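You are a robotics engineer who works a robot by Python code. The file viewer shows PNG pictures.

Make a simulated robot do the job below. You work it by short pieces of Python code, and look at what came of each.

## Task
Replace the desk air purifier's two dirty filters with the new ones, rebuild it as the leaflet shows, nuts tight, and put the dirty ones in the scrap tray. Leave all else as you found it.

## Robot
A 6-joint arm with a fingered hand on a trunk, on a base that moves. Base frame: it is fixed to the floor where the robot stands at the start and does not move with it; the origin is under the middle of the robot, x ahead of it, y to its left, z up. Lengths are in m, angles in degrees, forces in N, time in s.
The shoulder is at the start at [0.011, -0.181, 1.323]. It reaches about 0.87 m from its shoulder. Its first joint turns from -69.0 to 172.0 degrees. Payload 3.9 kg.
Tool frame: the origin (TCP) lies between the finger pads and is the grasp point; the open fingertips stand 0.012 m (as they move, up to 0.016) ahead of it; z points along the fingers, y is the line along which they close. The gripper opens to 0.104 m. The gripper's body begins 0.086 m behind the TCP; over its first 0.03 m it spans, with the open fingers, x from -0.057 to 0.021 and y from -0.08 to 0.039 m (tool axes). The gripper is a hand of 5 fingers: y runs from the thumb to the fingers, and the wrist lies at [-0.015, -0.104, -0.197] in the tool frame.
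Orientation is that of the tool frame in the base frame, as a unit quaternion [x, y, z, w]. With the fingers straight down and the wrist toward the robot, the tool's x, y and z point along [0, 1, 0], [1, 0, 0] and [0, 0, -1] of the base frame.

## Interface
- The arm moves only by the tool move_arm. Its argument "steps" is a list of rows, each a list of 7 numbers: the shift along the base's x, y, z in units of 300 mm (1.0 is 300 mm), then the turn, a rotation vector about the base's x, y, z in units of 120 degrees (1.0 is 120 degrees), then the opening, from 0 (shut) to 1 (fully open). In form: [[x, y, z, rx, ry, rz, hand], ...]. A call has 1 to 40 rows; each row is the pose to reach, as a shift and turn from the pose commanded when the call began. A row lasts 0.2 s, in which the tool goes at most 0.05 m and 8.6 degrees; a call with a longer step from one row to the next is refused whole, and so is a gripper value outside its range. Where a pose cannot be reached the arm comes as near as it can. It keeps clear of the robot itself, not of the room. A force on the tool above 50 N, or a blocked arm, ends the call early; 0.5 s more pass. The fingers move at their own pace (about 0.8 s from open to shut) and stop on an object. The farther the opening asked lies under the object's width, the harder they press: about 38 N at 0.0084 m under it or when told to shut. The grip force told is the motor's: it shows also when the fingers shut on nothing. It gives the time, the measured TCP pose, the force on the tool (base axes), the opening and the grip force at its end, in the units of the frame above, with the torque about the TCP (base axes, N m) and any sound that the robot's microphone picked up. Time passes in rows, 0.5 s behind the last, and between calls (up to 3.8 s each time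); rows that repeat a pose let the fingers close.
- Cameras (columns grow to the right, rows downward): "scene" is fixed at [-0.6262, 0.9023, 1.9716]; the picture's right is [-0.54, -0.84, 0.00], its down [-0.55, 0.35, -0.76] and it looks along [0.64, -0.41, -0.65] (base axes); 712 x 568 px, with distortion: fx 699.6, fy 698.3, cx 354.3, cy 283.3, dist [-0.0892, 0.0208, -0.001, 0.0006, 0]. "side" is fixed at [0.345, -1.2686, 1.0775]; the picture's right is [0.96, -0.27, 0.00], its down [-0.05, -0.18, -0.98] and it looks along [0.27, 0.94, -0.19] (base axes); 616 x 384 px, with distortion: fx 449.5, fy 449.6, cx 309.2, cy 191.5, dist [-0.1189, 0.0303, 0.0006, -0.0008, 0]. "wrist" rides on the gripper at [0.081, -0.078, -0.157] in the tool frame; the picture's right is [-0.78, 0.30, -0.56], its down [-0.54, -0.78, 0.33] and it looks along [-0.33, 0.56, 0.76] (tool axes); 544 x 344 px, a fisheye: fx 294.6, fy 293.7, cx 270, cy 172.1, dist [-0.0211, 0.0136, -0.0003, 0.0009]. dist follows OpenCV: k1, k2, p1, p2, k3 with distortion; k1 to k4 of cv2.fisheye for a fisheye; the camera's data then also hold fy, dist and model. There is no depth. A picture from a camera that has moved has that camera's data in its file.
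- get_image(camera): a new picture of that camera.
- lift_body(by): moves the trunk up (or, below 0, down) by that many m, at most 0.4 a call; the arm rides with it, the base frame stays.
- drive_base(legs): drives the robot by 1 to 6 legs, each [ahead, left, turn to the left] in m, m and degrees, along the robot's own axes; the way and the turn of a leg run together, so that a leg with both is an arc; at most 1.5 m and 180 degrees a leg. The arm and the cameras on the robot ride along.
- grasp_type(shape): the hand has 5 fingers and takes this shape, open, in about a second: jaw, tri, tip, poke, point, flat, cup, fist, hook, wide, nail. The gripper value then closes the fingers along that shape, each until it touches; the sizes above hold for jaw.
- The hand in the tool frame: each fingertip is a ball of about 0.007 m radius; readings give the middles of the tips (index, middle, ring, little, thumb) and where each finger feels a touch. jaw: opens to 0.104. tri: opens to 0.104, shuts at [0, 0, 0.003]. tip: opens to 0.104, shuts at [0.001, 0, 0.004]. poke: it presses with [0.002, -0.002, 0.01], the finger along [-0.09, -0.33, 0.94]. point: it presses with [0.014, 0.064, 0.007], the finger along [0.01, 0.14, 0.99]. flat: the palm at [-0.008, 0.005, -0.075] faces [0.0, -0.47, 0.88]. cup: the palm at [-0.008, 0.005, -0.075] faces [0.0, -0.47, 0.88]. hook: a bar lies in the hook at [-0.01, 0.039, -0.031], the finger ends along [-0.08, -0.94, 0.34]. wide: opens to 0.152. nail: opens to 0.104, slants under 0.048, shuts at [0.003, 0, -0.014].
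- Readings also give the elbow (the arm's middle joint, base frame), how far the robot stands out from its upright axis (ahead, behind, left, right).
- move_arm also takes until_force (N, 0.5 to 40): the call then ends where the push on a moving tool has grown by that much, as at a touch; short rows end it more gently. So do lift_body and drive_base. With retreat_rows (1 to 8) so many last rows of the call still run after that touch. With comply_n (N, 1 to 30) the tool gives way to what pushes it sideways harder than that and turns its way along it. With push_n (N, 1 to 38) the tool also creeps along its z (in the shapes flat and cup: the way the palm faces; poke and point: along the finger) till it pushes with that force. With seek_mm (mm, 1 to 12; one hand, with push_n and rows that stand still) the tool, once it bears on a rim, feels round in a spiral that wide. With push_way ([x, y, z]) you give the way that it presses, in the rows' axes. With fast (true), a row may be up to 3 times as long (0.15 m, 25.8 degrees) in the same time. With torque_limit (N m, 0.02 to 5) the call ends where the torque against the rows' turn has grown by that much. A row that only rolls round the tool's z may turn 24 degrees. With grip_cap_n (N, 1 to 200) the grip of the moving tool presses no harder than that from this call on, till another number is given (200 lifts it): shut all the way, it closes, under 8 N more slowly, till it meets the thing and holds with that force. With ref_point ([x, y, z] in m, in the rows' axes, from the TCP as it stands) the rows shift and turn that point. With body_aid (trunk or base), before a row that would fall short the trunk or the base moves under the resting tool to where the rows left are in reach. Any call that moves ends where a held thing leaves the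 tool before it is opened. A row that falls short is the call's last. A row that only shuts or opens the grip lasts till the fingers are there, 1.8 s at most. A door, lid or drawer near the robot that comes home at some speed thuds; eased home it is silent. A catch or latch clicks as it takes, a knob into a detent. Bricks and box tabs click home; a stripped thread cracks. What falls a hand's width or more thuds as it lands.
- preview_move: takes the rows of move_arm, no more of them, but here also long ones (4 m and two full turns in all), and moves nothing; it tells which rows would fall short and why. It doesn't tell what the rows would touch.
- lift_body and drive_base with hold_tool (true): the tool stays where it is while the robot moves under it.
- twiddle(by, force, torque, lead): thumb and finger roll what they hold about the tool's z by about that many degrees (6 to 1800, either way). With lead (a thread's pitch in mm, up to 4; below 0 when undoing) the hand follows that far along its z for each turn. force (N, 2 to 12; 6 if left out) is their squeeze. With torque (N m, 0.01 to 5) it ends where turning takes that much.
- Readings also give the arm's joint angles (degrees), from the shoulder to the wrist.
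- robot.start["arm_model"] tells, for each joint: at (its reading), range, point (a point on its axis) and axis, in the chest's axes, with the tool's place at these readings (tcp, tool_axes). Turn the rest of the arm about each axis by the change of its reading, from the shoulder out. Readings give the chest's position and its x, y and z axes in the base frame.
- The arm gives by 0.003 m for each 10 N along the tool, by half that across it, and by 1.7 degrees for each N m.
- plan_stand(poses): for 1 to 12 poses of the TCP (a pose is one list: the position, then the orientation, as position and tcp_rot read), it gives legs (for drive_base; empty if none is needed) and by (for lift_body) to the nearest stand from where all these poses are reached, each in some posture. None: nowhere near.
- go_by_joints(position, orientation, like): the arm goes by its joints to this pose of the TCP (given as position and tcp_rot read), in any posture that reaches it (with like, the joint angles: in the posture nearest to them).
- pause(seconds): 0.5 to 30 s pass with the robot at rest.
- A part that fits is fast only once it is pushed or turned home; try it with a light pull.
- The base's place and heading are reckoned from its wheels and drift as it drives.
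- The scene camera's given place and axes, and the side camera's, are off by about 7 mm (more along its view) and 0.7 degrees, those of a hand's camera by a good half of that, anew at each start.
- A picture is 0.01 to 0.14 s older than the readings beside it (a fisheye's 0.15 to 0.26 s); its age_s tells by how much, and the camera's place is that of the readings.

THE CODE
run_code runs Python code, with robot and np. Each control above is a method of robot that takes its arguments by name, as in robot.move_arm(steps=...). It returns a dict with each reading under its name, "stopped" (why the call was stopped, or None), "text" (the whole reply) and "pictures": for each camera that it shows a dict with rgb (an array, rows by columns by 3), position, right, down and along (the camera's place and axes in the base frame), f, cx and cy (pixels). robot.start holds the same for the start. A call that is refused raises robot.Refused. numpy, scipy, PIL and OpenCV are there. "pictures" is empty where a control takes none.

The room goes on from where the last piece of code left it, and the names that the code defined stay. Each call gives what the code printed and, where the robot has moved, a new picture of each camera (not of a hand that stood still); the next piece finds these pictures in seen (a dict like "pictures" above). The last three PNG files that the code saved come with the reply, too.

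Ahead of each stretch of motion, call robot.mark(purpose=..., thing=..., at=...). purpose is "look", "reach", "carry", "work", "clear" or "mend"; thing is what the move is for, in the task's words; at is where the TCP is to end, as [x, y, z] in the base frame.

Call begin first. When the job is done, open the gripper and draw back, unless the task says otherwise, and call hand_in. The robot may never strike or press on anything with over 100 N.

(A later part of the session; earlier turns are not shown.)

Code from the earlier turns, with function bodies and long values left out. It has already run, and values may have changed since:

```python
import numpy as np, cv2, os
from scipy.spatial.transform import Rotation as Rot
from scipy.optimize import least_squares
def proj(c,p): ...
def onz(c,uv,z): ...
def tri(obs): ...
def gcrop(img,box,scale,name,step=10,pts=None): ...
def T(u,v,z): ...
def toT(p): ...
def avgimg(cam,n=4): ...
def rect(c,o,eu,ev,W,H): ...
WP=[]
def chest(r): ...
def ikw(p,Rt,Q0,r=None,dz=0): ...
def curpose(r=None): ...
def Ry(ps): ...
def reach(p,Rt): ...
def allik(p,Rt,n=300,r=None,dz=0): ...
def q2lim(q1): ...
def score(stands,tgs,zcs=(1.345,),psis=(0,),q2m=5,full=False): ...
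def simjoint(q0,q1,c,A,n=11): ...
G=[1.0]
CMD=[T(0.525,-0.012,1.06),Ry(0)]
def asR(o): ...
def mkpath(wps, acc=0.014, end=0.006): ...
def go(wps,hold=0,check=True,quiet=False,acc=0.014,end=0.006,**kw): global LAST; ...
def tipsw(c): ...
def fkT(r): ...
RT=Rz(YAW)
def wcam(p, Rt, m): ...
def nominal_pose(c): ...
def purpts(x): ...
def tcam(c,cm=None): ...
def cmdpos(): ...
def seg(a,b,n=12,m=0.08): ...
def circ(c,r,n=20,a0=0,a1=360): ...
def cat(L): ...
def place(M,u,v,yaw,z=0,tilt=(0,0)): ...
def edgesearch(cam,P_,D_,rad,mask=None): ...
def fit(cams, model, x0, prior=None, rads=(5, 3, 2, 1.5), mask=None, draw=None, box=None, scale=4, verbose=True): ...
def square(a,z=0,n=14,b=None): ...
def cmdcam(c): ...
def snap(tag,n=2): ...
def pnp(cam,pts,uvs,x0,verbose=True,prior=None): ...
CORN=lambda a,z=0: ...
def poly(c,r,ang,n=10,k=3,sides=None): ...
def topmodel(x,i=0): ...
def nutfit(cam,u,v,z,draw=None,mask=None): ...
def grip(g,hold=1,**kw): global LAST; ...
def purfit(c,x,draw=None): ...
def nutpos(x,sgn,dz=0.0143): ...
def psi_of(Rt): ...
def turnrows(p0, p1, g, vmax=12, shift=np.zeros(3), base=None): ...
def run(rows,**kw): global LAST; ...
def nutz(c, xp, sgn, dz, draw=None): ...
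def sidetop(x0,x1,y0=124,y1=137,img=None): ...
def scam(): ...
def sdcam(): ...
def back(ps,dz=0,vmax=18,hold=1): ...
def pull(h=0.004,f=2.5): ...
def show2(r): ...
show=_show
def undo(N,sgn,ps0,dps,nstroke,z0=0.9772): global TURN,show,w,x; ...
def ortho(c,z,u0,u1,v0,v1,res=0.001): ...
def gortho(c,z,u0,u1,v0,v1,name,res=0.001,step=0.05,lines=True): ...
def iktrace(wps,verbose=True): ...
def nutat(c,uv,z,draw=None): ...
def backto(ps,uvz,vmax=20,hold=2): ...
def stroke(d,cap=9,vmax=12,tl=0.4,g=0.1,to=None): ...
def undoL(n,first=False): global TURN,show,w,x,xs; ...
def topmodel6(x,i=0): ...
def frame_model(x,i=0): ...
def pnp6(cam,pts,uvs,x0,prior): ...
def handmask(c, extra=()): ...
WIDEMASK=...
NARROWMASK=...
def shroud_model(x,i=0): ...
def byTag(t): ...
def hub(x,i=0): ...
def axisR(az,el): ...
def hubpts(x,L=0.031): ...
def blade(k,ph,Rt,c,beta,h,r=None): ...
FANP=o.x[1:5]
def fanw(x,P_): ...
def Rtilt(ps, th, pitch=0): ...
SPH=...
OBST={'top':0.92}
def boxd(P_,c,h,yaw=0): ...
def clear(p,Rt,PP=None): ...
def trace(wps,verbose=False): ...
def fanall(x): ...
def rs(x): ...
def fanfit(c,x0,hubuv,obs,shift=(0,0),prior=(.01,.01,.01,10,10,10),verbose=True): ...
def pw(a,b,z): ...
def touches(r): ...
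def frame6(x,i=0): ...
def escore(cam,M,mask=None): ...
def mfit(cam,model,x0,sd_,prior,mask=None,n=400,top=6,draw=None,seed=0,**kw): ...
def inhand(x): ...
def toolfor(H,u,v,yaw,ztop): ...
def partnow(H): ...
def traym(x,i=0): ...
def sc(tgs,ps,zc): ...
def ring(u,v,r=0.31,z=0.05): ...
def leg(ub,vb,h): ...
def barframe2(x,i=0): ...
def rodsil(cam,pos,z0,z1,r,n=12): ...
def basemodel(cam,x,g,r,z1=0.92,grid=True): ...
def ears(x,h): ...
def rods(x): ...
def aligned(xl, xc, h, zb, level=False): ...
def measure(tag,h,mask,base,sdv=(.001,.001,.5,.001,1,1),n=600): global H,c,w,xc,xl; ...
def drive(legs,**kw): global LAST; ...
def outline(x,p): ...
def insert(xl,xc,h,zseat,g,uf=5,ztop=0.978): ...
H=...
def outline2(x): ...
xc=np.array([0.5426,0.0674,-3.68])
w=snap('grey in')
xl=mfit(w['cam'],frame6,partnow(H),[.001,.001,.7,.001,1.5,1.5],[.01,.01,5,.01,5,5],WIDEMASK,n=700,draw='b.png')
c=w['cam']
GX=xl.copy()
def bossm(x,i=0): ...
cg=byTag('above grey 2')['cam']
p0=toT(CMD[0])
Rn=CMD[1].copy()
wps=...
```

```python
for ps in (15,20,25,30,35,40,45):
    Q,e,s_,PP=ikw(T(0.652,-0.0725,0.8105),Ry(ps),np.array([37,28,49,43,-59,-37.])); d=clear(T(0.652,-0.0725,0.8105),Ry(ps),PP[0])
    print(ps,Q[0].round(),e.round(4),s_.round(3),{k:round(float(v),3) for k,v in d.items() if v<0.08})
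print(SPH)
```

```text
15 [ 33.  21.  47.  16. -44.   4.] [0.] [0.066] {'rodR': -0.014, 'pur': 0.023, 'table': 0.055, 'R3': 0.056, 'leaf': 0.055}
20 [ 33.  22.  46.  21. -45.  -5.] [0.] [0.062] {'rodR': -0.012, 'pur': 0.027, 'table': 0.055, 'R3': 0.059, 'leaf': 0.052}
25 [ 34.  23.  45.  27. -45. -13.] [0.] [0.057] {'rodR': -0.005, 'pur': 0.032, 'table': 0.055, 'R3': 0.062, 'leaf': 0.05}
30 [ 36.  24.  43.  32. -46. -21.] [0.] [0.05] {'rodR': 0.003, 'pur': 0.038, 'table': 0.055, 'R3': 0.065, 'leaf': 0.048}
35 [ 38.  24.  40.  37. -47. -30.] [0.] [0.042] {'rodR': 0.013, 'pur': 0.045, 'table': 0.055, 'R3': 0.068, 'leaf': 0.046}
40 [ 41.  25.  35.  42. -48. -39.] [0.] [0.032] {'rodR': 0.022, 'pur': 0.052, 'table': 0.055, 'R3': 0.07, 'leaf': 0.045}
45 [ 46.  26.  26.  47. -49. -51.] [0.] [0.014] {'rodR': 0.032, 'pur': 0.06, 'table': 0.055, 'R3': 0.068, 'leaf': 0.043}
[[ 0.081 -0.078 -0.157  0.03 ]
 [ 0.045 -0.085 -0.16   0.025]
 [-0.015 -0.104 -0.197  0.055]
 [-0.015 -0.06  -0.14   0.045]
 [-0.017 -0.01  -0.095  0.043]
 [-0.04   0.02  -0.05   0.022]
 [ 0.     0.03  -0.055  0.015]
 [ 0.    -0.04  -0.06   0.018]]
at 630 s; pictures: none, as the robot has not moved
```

```python
wps=[((p0[0],p0[1],1.0),Rn,0.99,0.04,0.03),((0.615,-0.06,1.0),15,0.8,0.045,0.04),((0.652,-0.0725,0.92),38,0.6,0.045,0.03),((0.652,-0.0725,0.85),38,0.6,0.03)]
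tr=trace(wps)
robot.mark(purpose='reach',thing='fan',at=list(T(0.652,-0.0725,0.8105)))
r=go(wps,end=0.005)
if r and r['stopped'] is None:
    r=robot.grasp_type(shape='tri'); LAST=r; G[0]=1.0; show(r)
    w=snap('above fan 2',3); c=w['cam']
    gcrop(w['rgb'],(170,140,330,310),6,'a.png',10,proj(c,hub([0.652,-0.0725,0.8148,0.0128,0.003])[0]))
```

```text
ik: rows 12 err 0.0000 s 0.061 dq 13 q2 -1..30 {'rodL': 0.052, 'rodR': 0.016, 'pur': 0.035, 'table': 0.094, 'R3': 0.089, 'tray': 0.222, 'leaf': 0.065}
TCP(table) [ 0.6521 -0.0721  0.8504] rot [ 0.03  0.16 38.07] {'t': 632.6, 'stopped': None, 'contact_force': [0.6, -0.2, 0.6], 'wrist_torque': [0.0, -0.04, -0.01], 'gripper_width': 0.0923, 'gripper_force': 0.0, 'joint angles': [33.6, 26.3, 0.0, 54.1, 36.8, -56.2, -25.9]}
    ["joints allow a turn about the tool's z of: [90.0, -20.0]"]
    cmd [ 0.652  -0.0725  0.85  ] rows 12
TCP(table) [ 0.6521 -0.0721  0.8506] rot [ 0.03  0.16 37.85] {'t': 633.5, 'stopped': None, 'contact_force': [0.1, -0.2, 0.5], 'wrist_torque': [0.03, -0.01, -0.02], 'gripper_width': 0.1032, 'gripper_force': 0.0, 'joint angles': [33.5, 26.3, 0.0, 54.1, 36.7, -56.2, -25.8]}
at 633 s; pictures: scene, wrist, side, a.png
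```

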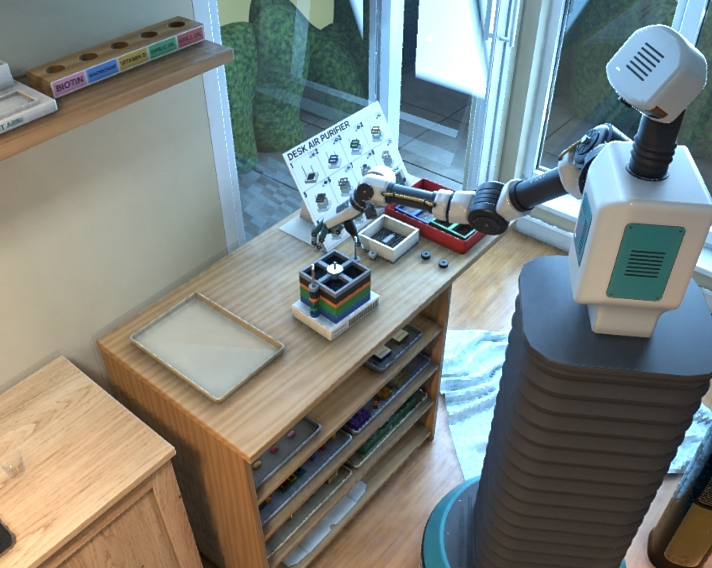

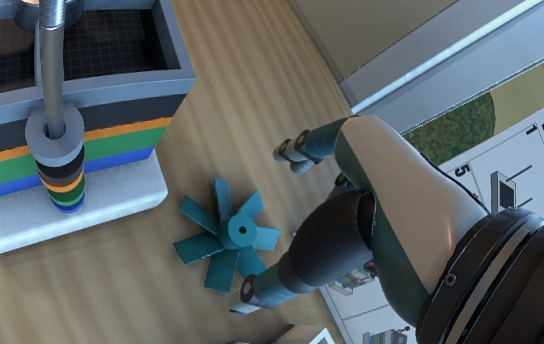

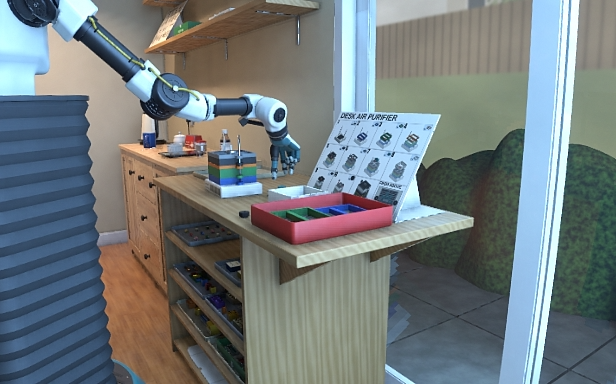

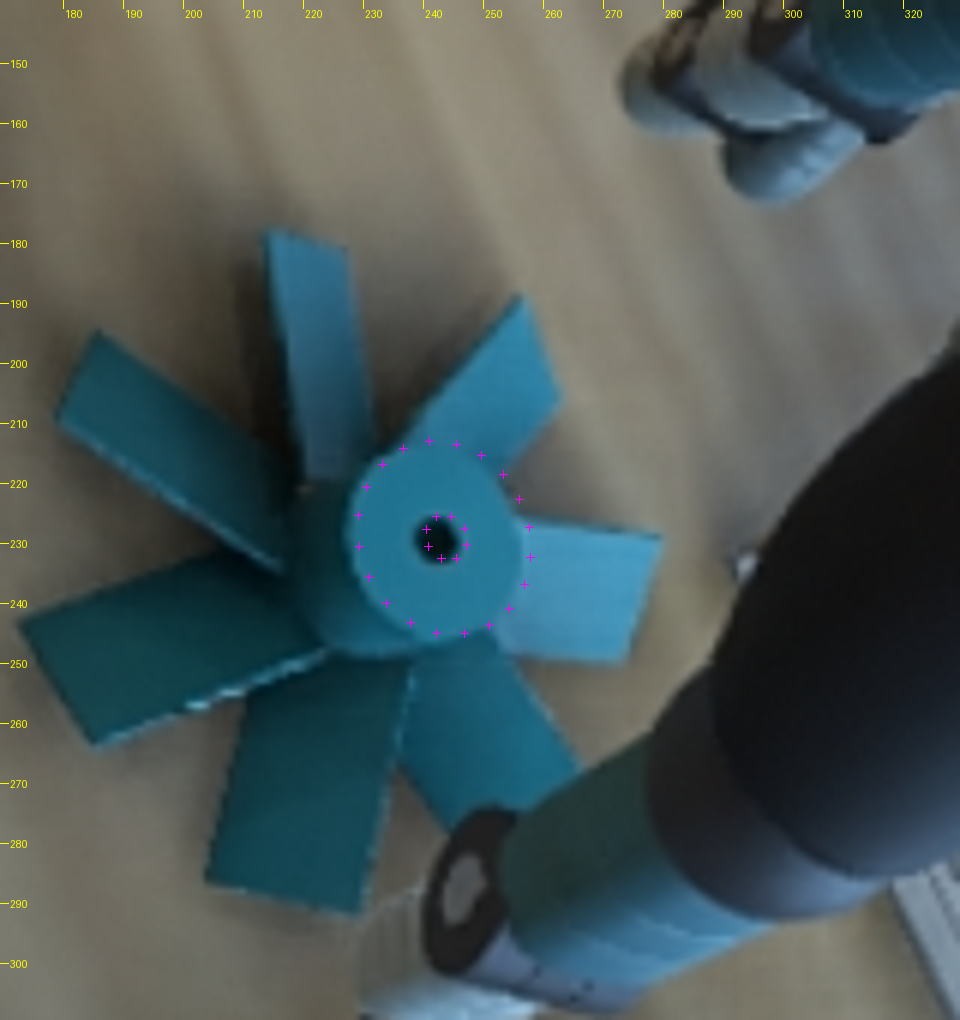

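```python
def fanpts(x):
    # x: u,v,ztop,tx,ty,phase
    Pm=np.concatenate([blade(k,x[5],*FANP) for k in range(7)]+[np.zeros((1,3))])
    return (Pm@Rot.from_rotvec([x[3],x[4],0],degrees=True).as_matrix().T+x[:3])@RT.T
def fanfit2(c,x0,hubuv,obs,prior=(.01,.01,.01,3,3,100)):
    obs=np.array(obs,float); best=None
    for ph in np.arange(0,360/7,3):
        x=np.r_[x0[:5],ph]; pp=proj(c,fanpts(x)); pp=pp-pp[-1]+hubuv
        D_=np.linalg.norm(pp[None,:-1]-obs[:,None],axis=2)
        if best is None or D_.min(1).sum()<best[0]: best=(D_.min(1).sum(),x,D_.argmin(1))
    _,x1,idx=best
    def rs(x):
        pp=proj(c,fanpts(x)); return np.r_[(pp[idx]-obs).ravel(),(pp[-1]-hubuv)*3,(x-x1)/np.array(prior)*0.5]
    o=least_squares(rs,x1,x_scale='jac'); print('fan',o.x.round(4),'res',np.abs(o.fun[:-6]).max().round(1)); return o.x
xf=fanfit2(c,[0.652,-0.0725,0.8148,0,0],(242.1,229.1),[(214,177.7),(227.2,180.3),(256.3,188.3),(263,206),(279.8,228.8),(273.5,249.8),(229.5,291.7),(203.3,286.3),(185,263.8),(172.4,243.4),(178.5,209),(185.5,194.5)])
print(tri([(c,(242.1,229.1)),(byTag('grey gripped 2')['cam'],(102.5,69.5)),(byTag('above grey 2')['cam'],(95.5,113))]))
print(toT(tri([(c,(242.1,229.1)),(byTag('grey gripped 2')['cam'],(102.5,69.5)),(byTag('above grey 2')['cam'],(95.5,113))])[0]))
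print(toT(onz(c,np.array([(242.1,229.1)]),0.8148)))
```

```text
fan [ 0.6504 -0.072   0.8149 -0.2056  0.3962 20.881 ] res 0.7
(array([0.6436, 0.1286, 0.8131]), [array([ 0.9, -0.4]), array([-0.1,  0.3]), array([-0.3,  0.5])])
[ 0.6524 -0.072   0.8131]
[[ 0.6505 -0.0719  0.8148]]
at 633 s; pictures: none, as the robot has not moved
```

```python
Rf=Ry(38); tg=(0.6505,-0.072,0.8108)
r=go([((tg[0],tg[1],0.828),Rf,0.46,0.01,0.004),(tg,Rf,0.42,0.008)],end=0.004,until_force=3)
if r and r['stopped'] is None:
    r=grip(0.1,2,grip_cap_n=12); print(touches(r))
    w=snap('fan gripped 2',3); c=w['cam']
    gcrop(w['rgb'],(190,140,350,310),6,'a.png',10,proj(c,fanpts(xf)))
```

```text
TCP(table) [ 0.651  -0.0727  0.8098] rot [ 0.03  0.16 37.85] {'t': 636.1, 'stopped': None, 'contact_force': [0.3, 0.9, -0.7], 'wrist_torque': [0.01, -0.02, 0.02], 'gripper_width': 0.0437, 'gripper_force': 0.0, 'joint angles': [36.9, 24.5, 0.0, 42.2, 38.6, -49.0, -32.6]}
    ["joints allow a turn about the tool's z of: [80.0, -10.0]"]
    cmd [ 0.6505 -0.072   0.8108] rows 5
TCP(table) [ 0.6509 -0.0728  0.8099] rot [ 0.03  0.16 37.85] {'t': 637.7, 'stopped': None, 'contact_force': [0.5, -0.6, 1.0], 'wrist_torque': [0.05, -0.01, -0.01], 'gripper_width': 0.0172, 'gripper_force': 8.6, 'joint angles': [36.9, 24.5, 0.0, 42.2, 38.6, -49.0, -32.6]}
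    ['mean force: [0.03, 0.12, 0.1]', 'touch: [[0.006, 0.01, 0.004], [-0.0073, 0.0114, 0.0042], -, -, [-0.0012, -0.0126, 0.0026]]', "joints allow a turn about the tool's z of: [80.0, -10.0]"]
   tips [[0.0086, 0.0137, 0.0046], [-0.0093, 0.0146, 0.0041], [-0.0251, -0.0073, -0.0624], [-0.0364, -0.0071, -0.0671], [0.0003, -0.0174, 0.0028]]
[('I', [0.6547, -0.0611, 0.8068], 'ball z 0.8062'), ('M', [0.664, -0.0707, 0.8066], 'ball z 0.8067'), ('T', [0.6413, -0.0807, 0.8082], 'ball z 0.8080')]
at 638 s; pictures: scene, wrist, side, a.png
```

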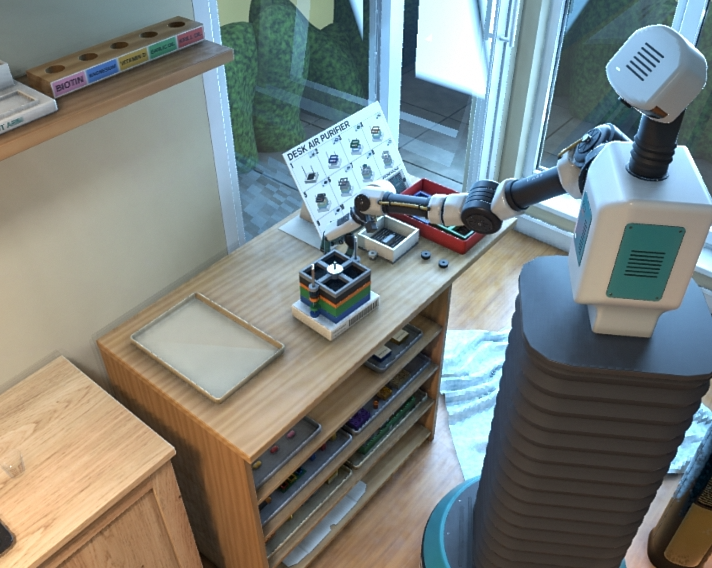

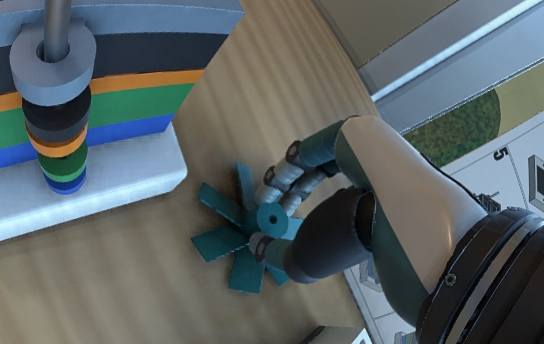

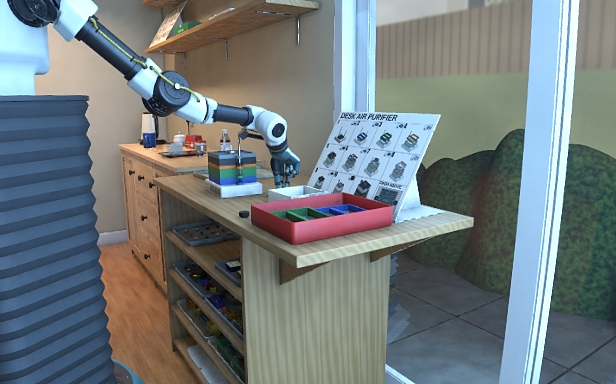

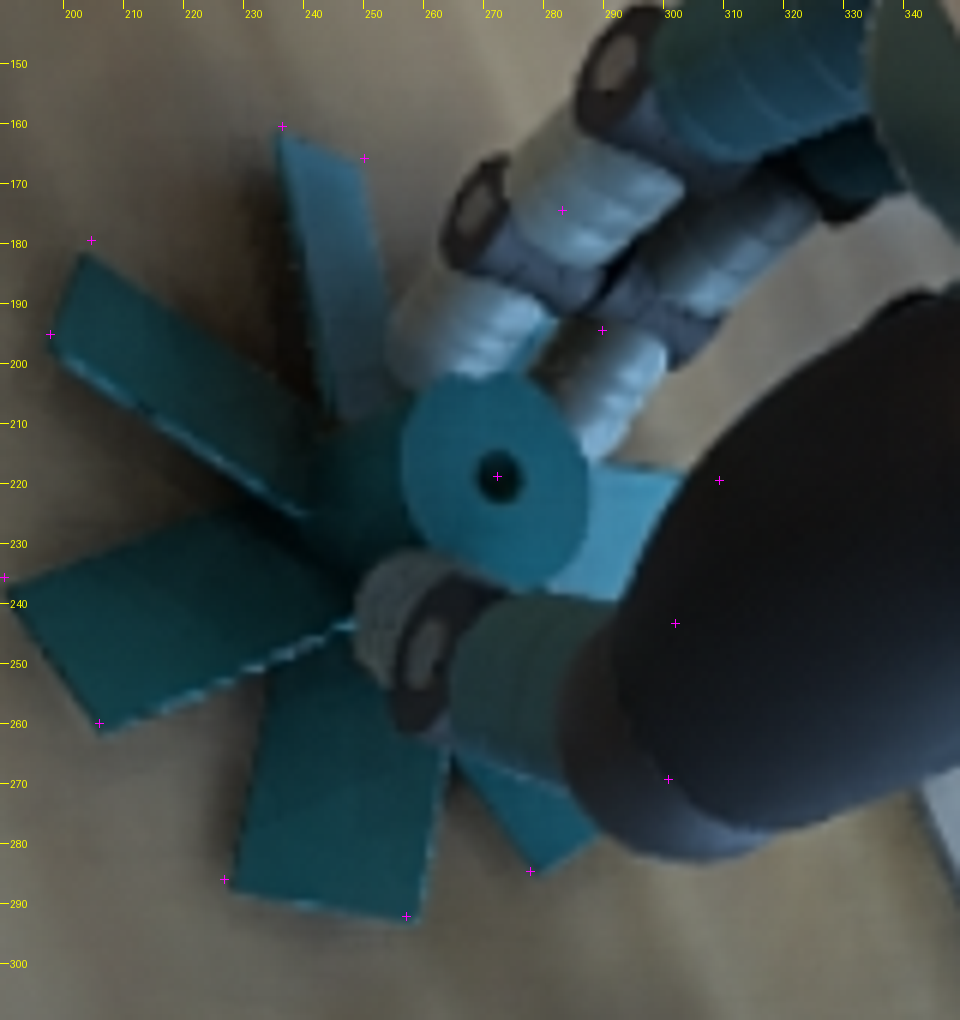

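```python
xf=fanfit2(c,xf,(272.5,218.7),[(235.8,161.3),(249.5,166),(203.5,181),(197,196.8),(190.3,237.5),(206.5,262.3),(227.8,288),(258.8,293.6),(279.3,286)])
def fan_inhand(x): return (T(*x[:3])-CMD[0])@CMD[1],CMD[1].T@RT@Rot.from_rotvec([x[3],x[4],0],degrees=True).as_matrix()
HF=fan_inhand(xf); print(HF[0])
robot.mark(purpose='carry',thing='fan',at=list(T(GX[0],GX[1],0.951)))
Rp=Ry(0); pt=tuple(toT(T(GX[0],GX[1],0.9422+0.032+0.007)-Rp@HF[0]))
wps=[((tg[0],tg[1],0.835),Rf,0.0,0.01,0.005),((0.648,-0.065,0.95),33,0,0.035,0.04),((0.612,0.03,0.992),14,0,0.035,0.03),((pt[0]+0.006,pt[1]-0.002,0.99),Rp,0,0.03,0.006),(pt,Rp,0,0.006)]
tr=trace(wps)
r=go(wps,hold=2,end=0.003,grip_cap_n=12)
print(touches(r))
w=snap('fan hover',3); c=w['cam']
gcrop(w['rgb'],(120,120,350,330),4.5,'a.png',10)
```

```text
fan [ 0.6493 -0.0718  0.8166 -1.4553  0.4595 21.5042] res 0.6
[ 0.0009 -0.0009 -0.0058]
ik: rows 15 err 0.0000 s 0.047 dq 9 q2 -1..28 {'rodL': 0.075, 'rodR': 0.018, 'pur': 0.055, 'table': 0.064, 'R3': 0.074, 'tray': 0.205, 'leaf': 0.051}
TCP(table) [0.5425 0.0684 0.9755] rot [-0.25 -0.04 -0.19] {'t': 641.2, 'stopped': None, 'contact_force': [0.4, 0.6, 0.0], 'wrist_torque': [0.01, 0.01, 0.0], 'gripper_width': 0.0188, 'gripper_force': 8.3, 'joint angles': [27.1, -1.4, 0.0, 91.0, -20.3, -85.4, 27.8]}
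    ['mean force: [0.0, 0.07, -0.36]', 'touch: [[0.0056, 0.0095, 0.0037], [-0.0071, 0.0108, 0.0038], -, -, [-0.0019, -0.012, 0.003]]', "joints allow a turn about the tool's z of: [110.0, -140.0]"]
    cmd [0.5431 0.0663 0.9754] rows 17
[('I', [0.5526, 0.0719, 0.9717], 'ball z 0.9723'), ('M', [0.5539, 0.0592, 0.9716], 'ball z 0.9718'), ('T', [0.5311, 0.0644, 0.9724], 'ball z 0.9730')]
at 641 s; pictures: scene, wrist, side, a.png
```

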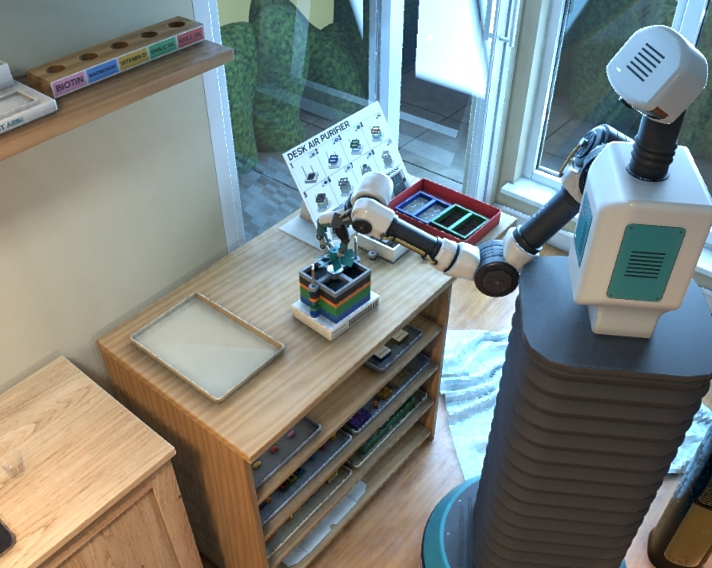

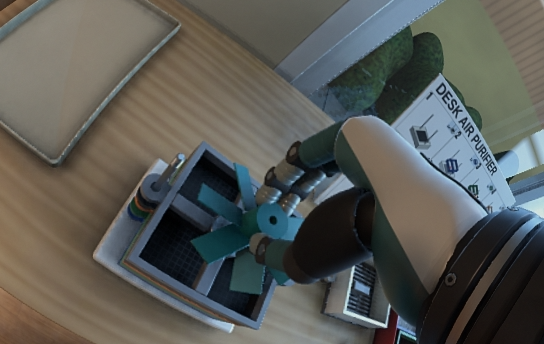

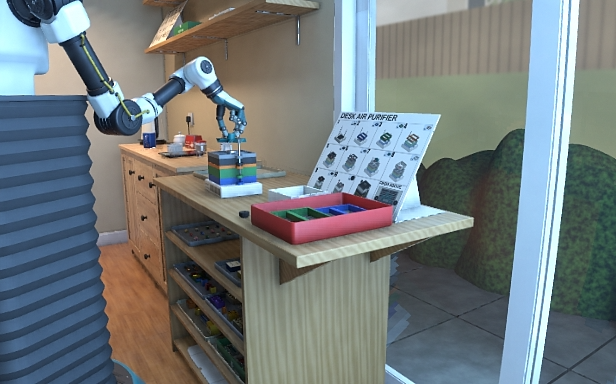

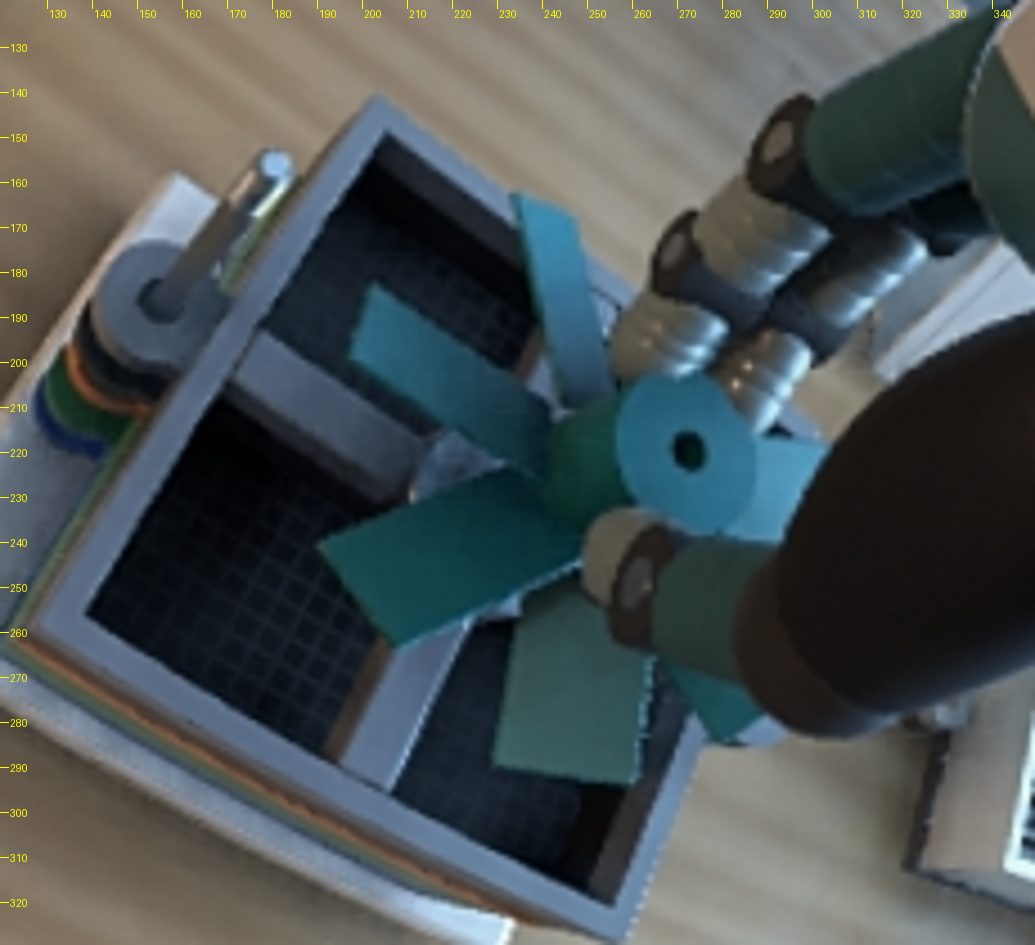

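```python
print([(i,c_['tag']) for i,c_ in enumerate(WP) if 'fan' in c_['tag']])
xf=fanfit2(c,[GX[0],GX[1],0.9812,0,0,0],(272.5,219.8),[(233.3,162.3),(247.3,167.3),(202.2,182.5),(197,198.7),(190,240.5),(207.5,263.5),(229.2,289.5),(260.5,293.7),(280.2,284.3)])
def fanedges(x,ks=range(7),P_=None,r0=0.022):
    P_=FANP if P_ is None else P_; L=[circ((0,0,0),0.0128,20),circ((0,0,0),0.003,8)]
    for k in ks:
        a=blade(k,x[5],*P_); b=blade(k,x[5],*P_,r=r0)
        L+=[seg(a[0],a[1],6),seg(a[0],b[0],8),seg(a[1],b[1],8)]
    M=cat(L); Rm=Rot.from_rotvec([x[3],x[4],0],degrees=True).as_matrix()
    return (M[0]@Rm.T+x[:3])@RT.T,M[1]@Rm.T@RT.T
def tealmask(cam):
    im=cam['rgb'].astype(float); m=((im[...,1]-im[...,0]>18)&(im[...,2]-im[...,0]>14)&((im[...,1]-im[...,0])>0.28*im[...,1])).astype('uint8'); m=cv2.dilate(m,np.ones((5,5)))
    return lambda uv:(m[np.clip(uv[:,1].round().astype(int),0,343),np.clip(uv[:,0].round().astype(int),0,543)]>0)&NARROWMASK(uv)
xf2=fit(c,lambda x,i:fanedges(x),xf,prior=[.005,.005,.005,3,3,5],rads=(1.5,1.2),mask=tealmask(c),draw='a.png',scale=6)
def notfan(cam):
    m=tealmask(cam); return lambda uv:(~m(uv))&NARROWMASK(uv)
xg=fit(c,barframe2,[GX[0],GX[1],GX[2],0.9166],prior=[.005,.005,3,.005],rads=(2.5,1.5,1.2),mask=notfan(c),draw='b.png')
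def fanbot(x): return x[:3]+Rot.from_rotvec([x[3],x[4],0],degrees=True).apply([0,0,-0.032])
print('bottom-shaft mm',((fanbot(xf)-xg[[0,1,3]])*1000).round(1),((fanbot(xf2)-xg[[0,1,3]])*1000).round(1))
```

```text
[(58, 'above fan'), (59, 'fan gripped'), (60, 'fan lifting'), (61, 'fan fell'), (62, 'fan pre'), (63, 'fan pre2'), (64, 'fan at'), (65, 'fan grip'), (66, 'fan lift'), (67, 'fan up'), (117, 'above fan 2'), (118, 'fan gripped 2'), (119, 'fan hover')]
fan [ 0.5422  0.0665  0.9801  0.1065  1.7729 36.4855] res 0.9
fit n 94 med 0.16 inl 0.8 x [ 0.5419  0.0665  0.9805  0.6298  2.3271 35.8094]
fit n 70 med 0.12 inl 0.94 x [ 0.5415  0.0672 -3.9355  0.9161]
bottom-shaft mm [-0.3 -0.7 32. ] [-0.9 -0.4 32.4]
at 641 s; pictures: a.png, b.png
```

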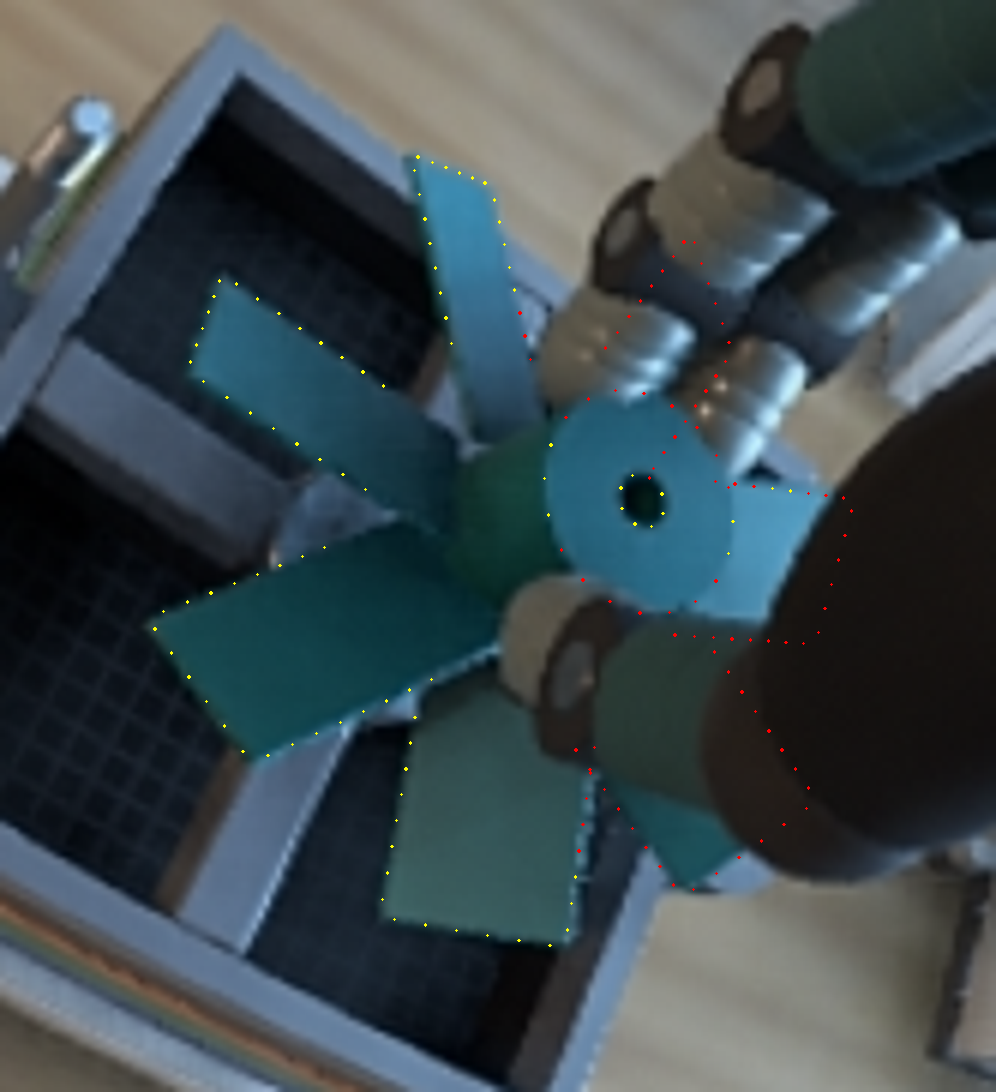

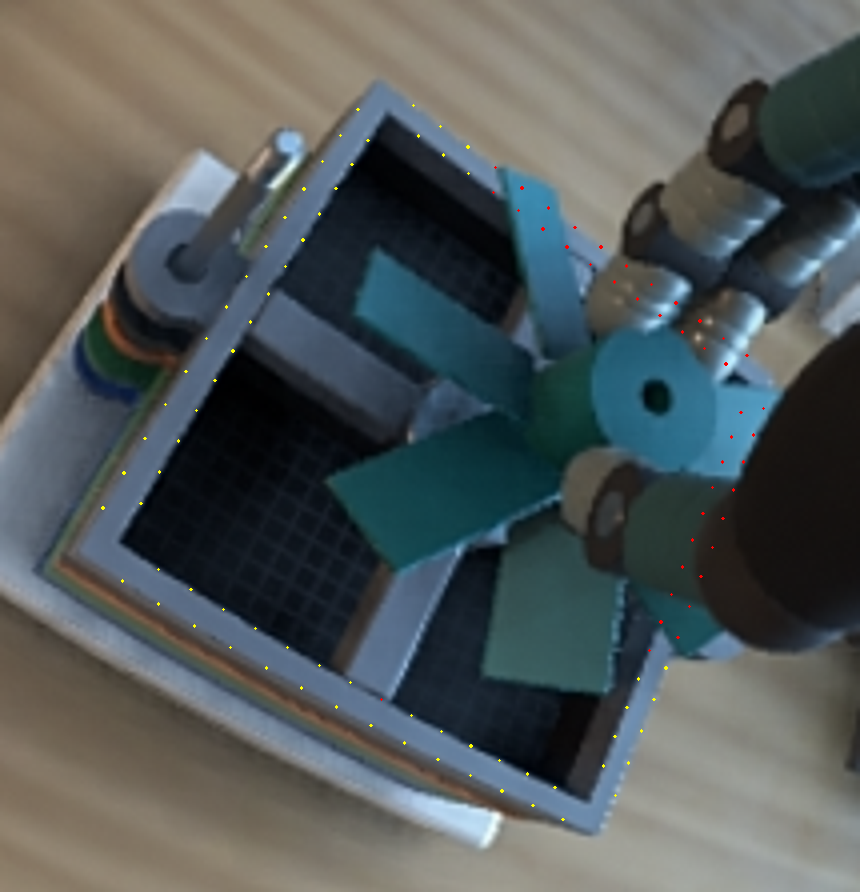

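```python
for k,(tag,ztop) in enumerate((('above fan',0.9547),('fan gripped',0.9547))):
    cc=byTag(tag)['cam']; print(tag,toT(byTag(tag)['cmdp']),psi_of(byTag(tag)['cmdR']))
    best=None
    for ph in np.arange(0,360/7,1.5):
        x=np.array([0.5449,0.067,0.9545,0,0,ph]); s_=escore(cc,fanedges(x),NARROWMASK)
        if best is None or s_>best[0]: best=(s_,x)
    xa=mfit(cc,lambda x,i:fanedges(x),best[1],[.001,.001,.001,1,1,1.5],[.005,.005,.005,3,3,5],tealmask(cc),n=500,draw='ab'[k]+'.png',scale=6)
    xb_=fit(cc,barframe2,[0.5449,0.067,-3.6,0.9166],prior=[.005,.005,3,.005],rads=(2.5,1.5,1.2),mask=notfan(cc))
    print('bottom-shaft mm',((fanbot(xa)-xb_[[0,1,3]])*1000).round(1),'top',((xa[:3]-xb_[[0,1,3]])*1000).round(1))
```

```text
above fan [0.5447 0.0665 1.    ] 20.0
score 6.98 fit n 137 med 0.18 inl 0.87 x [0.5445 0.0682 0.9562 0.1373 0.2068 8.5234]
fit n 76 med 0.14 inl 0.84 x [ 0.5463  0.067  -3.5944  0.9165]
bottom-shaft mm [-2.   1.3  7.6] top [-1.9  1.2 39.6]
fan gripped [0.5452 0.0677 0.9535] 20.0
score 6.68 fit n 88 med 0.19 inl 0.78 x [ 0.543   0.0678  0.9549 -0.1547 -0.3229  6.4908]
fit n 72 med 0.17 inl 0.92 x [ 0.5447  0.0666 -3.6213  0.9164]
bottom-shaft mm [-1.6  1.1  6.5] top [-1.7  1.2 38.5]
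at 641 s; pictures: a.png, b.png
```

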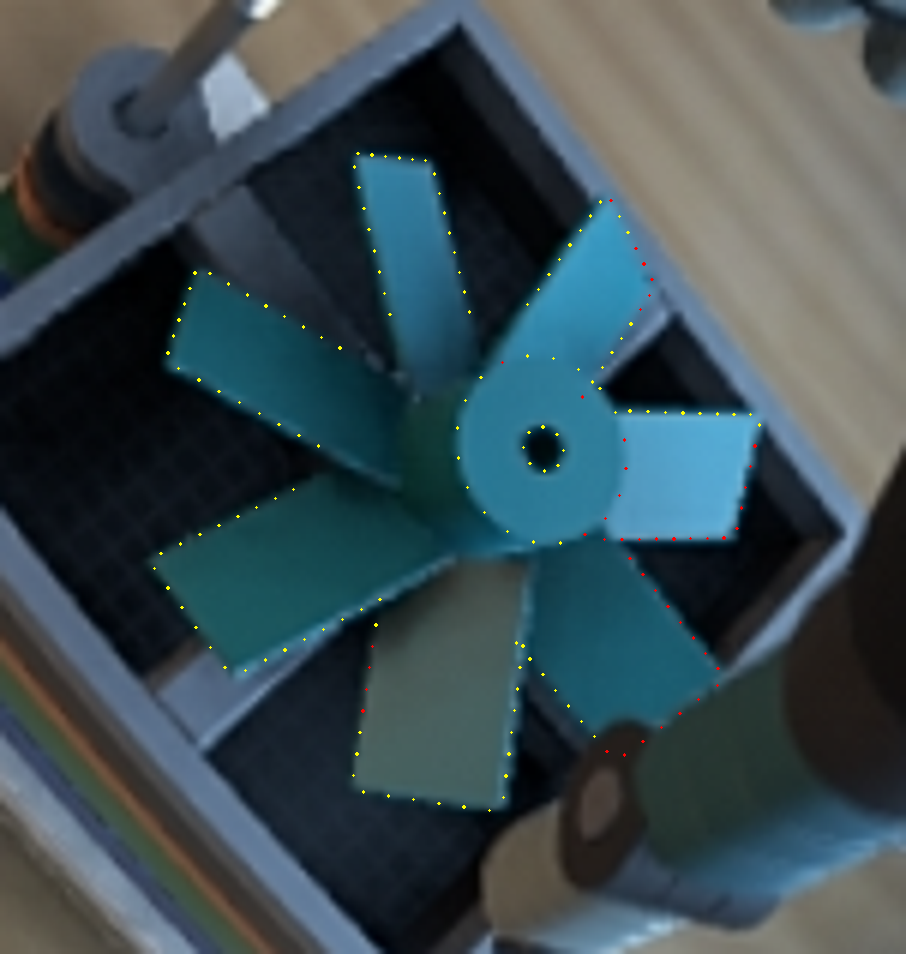

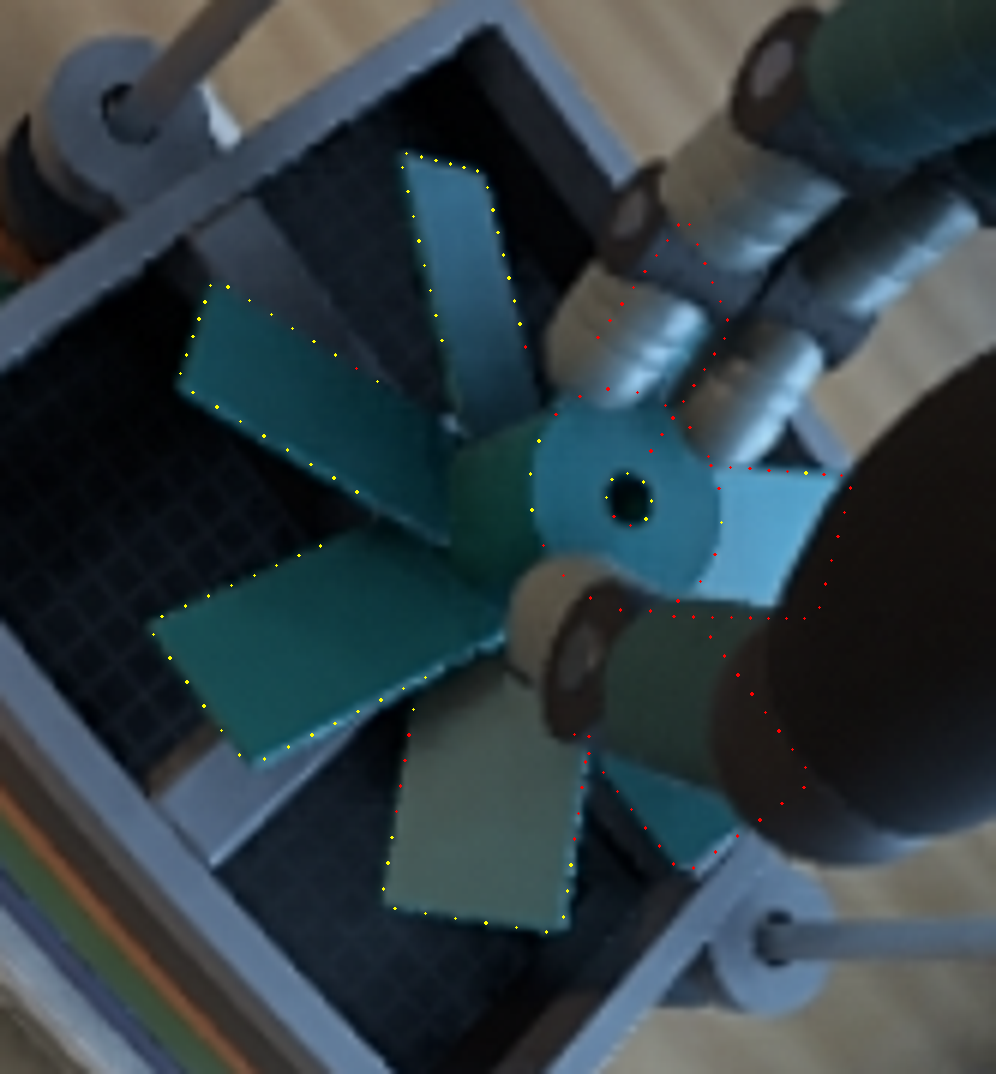

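```python
bias=np.array([-0.0012,0.0016,0.0024])
bot=xf2[:3]-bias+Rot.from_rotvec([xf2[3],xf2[4],0],degrees=True).apply([0,0,-0.030]); print(bot,xg)
bt=(T(*bot)-CMD[0])@CMD[1]
Rn=RT@Rot.from_rotvec([-0.4,-2.0,0],degrees=True).as_matrix()@RT.T@CMD[1]
P_=lambda z:tuple(toT(T(xg[0],xg[1],z)-Rn@bt))
print(P_(0.9445),toT(CMD[0]))
r=go([(P_(0.945),Rn,0,0.003,0.0005),(P_(0.937),Rn,0,0.0015,0.001),(P_(0.917),Rn,0,0.003)],until_force=2.5,end=0.002)
print(touches(r),'bottom z',toT(CMD[0]+CMD[1]@bt))
w=snap('fan on',3); c=w['cam']
gcrop(w['rgb'],(120,120,350,330),4.5,'a.png',10)
```

```text
[0.5418 0.0653 0.9481] [ 0.5415  0.0672 -3.9355  0.9161]
(np.float64(0.5417658091512509), np.float64(0.0684425500045499), np.float64(0.9718259934550756)) [0.5431 0.0663 0.9754]
TCP(table) [0.5425 0.0682 0.9484] rot [-0.46 -1.9  -0.1 ] {'t': 645.1, 'stopped': "stopped in row 16: the force on the tool changed by as much as was asked; the commanded pose now lies on the row's line, as far along as the tool got", 'contact_force': [-0.1, -0.2, 0.7], 'wrist_torque': [0.0, 0.03, 0.0], 'gripper_width': 0.0176, 'gripper_force': 10.1, 'joint angles': [23.9, -2.1, 0.0, 89.6, -22.1, -79.5, 29.5]}
    ['touch: [[0.006, 0.0106, 0.0044], [-0.0084, 0.0112, 0.0043], -, -, [-0.0003, -0.0117, 0.0031]]', "joints allow a turn about the tool's z of: [110.0, -140.0]", "stopped in row 16: the force on the tool changed by as much as was asked; the commanded pose now lies on the row's line, as far along as the tool got"]
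    cmd [0.5418 0.0685 0.9484] rows 16
[('I', [0.5525, 0.0744, 0.9443], 'ball z 0.9457'), ('M', [0.5531, 0.06, 0.9445], 'ball z 0.9442'), ('T', [0.5302, 0.0682, 0.9449], 'ball z 0.9446')] bottom z [0.5415 0.0672 0.9211]
at 645 s; pictures: scene, wrist, side, a.png
```

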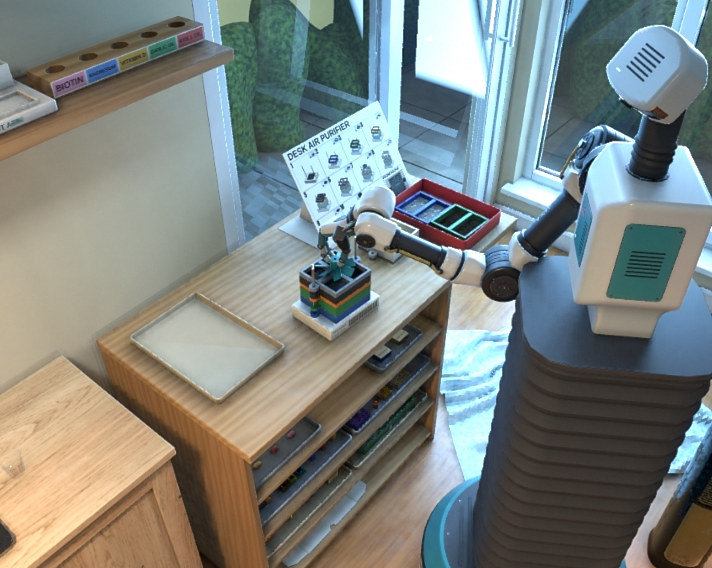

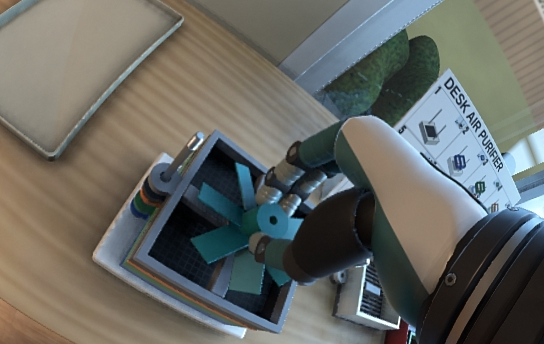

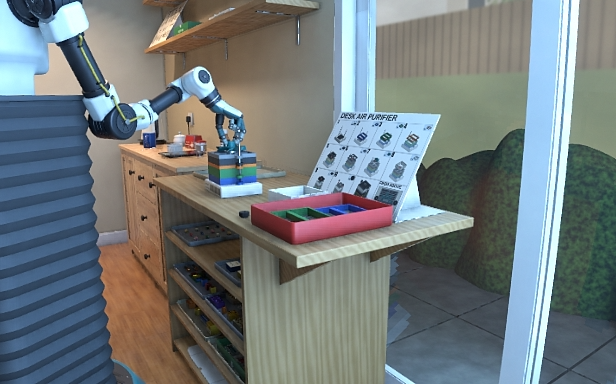

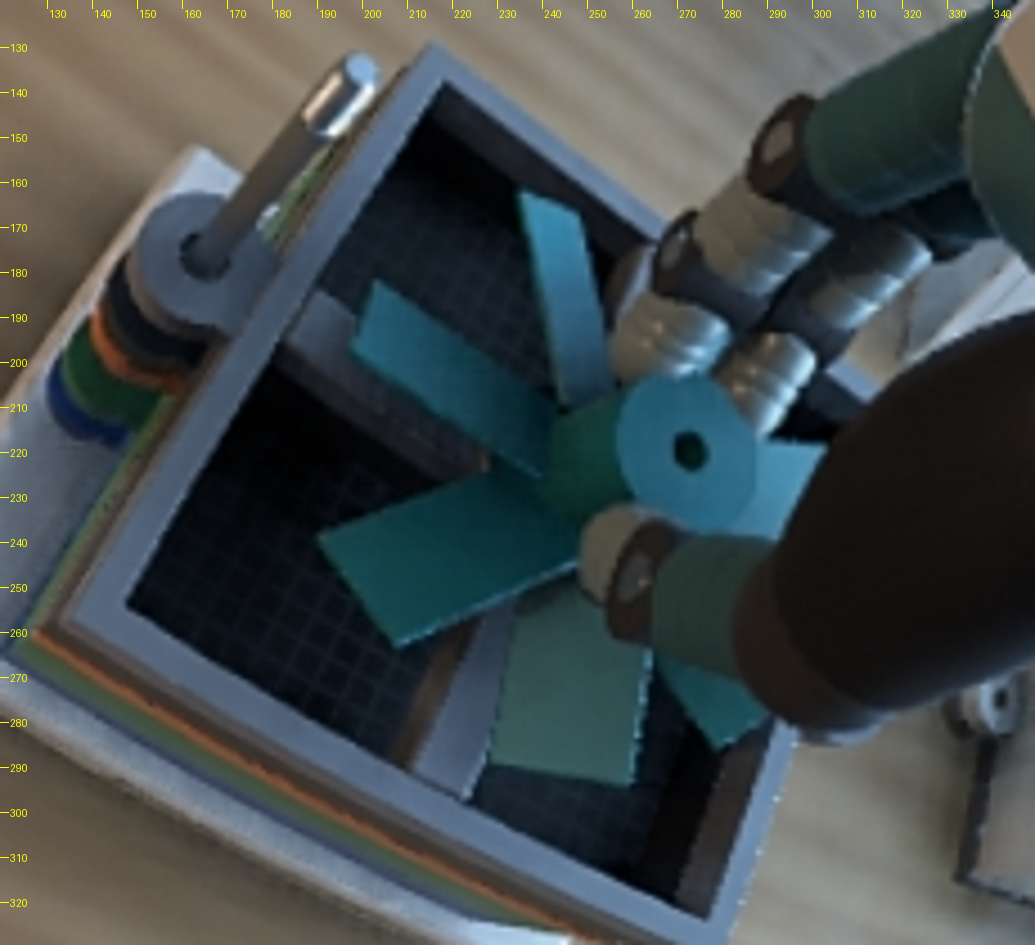

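```python
x0=xf2.copy(); x0[2]-=0.027; x0[3:5]=0; x0[:2]=[0.5405,0.0685]
xa=mfit(c,lambda x,i:fanedges(x),x0,[.001,.001,.001,1,1,1.5],[.005,.005,.005,3,3,5],tealmask(c),n=500)
xg=fit(c,barframe2,xg,prior=[.005,.005,3,.005],rads=(2.5,1.5,1.2),mask=notfan(c))
d=((xa[:3]-xg[[0,1,3]])*1000).round(1); print('top-frame',d)
if abs(d[2]-38.7)<2:
    p0=toT(CMD[0]); Rn=CMD[1].copy()
    robot.mark(purpose='clear',thing='fan',at=list(T(p0[0],p0[1],1.0)))
    r=grip(0.42,1)
    OBST['top']=0.955
    RWs=Rtilt(1.2,-1,-1.3)
    wps=[((p0[0],p0[1],1.005),Rn,0.42,0.03,0.025),((0.575,-0.07,1.007),0,0.6,0.045,0.04),((0.608,-0.215,0.94),RWs,0.9,0.045,0.04),((0.612,-0.235,0.875),RWs,1.0,0.03)]
    tr=trace(wps)
    robot.mark(purpose='reach',thing='white shroud',at=list(T(0.612,-0.235,0.818)))
    r=go(wps,end=0.005)
    if r and r['stopped'] is None:
        r=robot.grasp_type(shape='wide'); LAST=r; G[0]=1.0; show(r)
        w=snap('above shroud 2'); c=w['cam']
        xo=mfit(c,barframe2,[0.609,-0.2385,1.2,0.831],[.002,.002,.7,.001],[.01,.01,5,.005],WIDEMASK,n=800,draw='b.png')
```

```text
score 6.71 fit n 93 med 0.25 inl 0.82 x [ 0.5403  0.0685  0.9536  0.816  -0.4137 35.8707]
fit n 71 med 0.1 inl 0.97 x [ 0.5416  0.0679 -3.7585  0.9158]
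top-frame [-1.3  0.6 37.8]
TCP(table) [0.5423 0.0683 0.948 ] rot [-0.3  -1.92 -0.19] {'t': 646.5, 'stopped': None, 'contact_force': [0.6, 0.1, 1.0], 'wrist_torque': [0.0, 0.0, 0.01], 'gripper_width': 0.0435, 'gripper_force': 0.1, 'joint angles': [23.9, -2.1, 0.0, 89.6, -22.2, -79.4, 29.5]}
    ['mean force: [0.06, 0.07, 0.55]', "joints allow a turn about the tool's z of: [110.0, -140.0]"]
   tips [[0.0084, 0.0295, 0.0033], [-0.0093, 0.0289, 0.0038], [-0.0248, -0.0072, -0.0557], [-0.0361, -0.0084, -0.0616], [0.0, -0.0297, 0.0028]]
ik: rows 12 err 0.0000 s 0.082 dq 9 q2 -2..47 {'rodL': 0.066, 'rodR': 0.028, 'pur': 0.037, 'table': 0.119, 'R3': 0.071, 'tray': 0.089, 'leaf': 0.13}
TCP(table) [ 0.6121 -0.2361  0.8768] rot [ 1.13 -1.16  1.2 ] {'t': 650.0, 'stopped': None, 'contact_force': [0.5, -0.3, -0.7], 'wrist_torque': [-0.01, 0.03, -0.01], 'gripper_width': 0.0957, 'gripper_force': 0.0, 'joint angles': [5.3, 43.8, 0.0, 79.9, 26.3, -52.8, 30.1]}
    ["joints allow a turn about the tool's z of: [100.0, -70.0]"]
    cmd [ 0.612 -0.235  0.875] rows 12
TCP(table) [ 0.6119 -0.236   0.8766] rot [ 1.13 -1.16  1.2 ] {'t': 651.0, 'stopped': None, 'contact_force': [0.5, -0.2, -0.5], 'wrist_torque': [-0.01, 0.01, 0.03], 'gripper_width': 0.1513, 'gripper_force': 0.0, 'joint angles': [5.3, 43.8, 0.0, 79.9, 26.3, -52.8, 30.1]}
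score 7.75 fit n 72 med 0.13 inl 1.0 x [ 0.6103 -0.2398  1.059   0.8303]
at 651 s; pictures: scene, wrist, side, b.png
```

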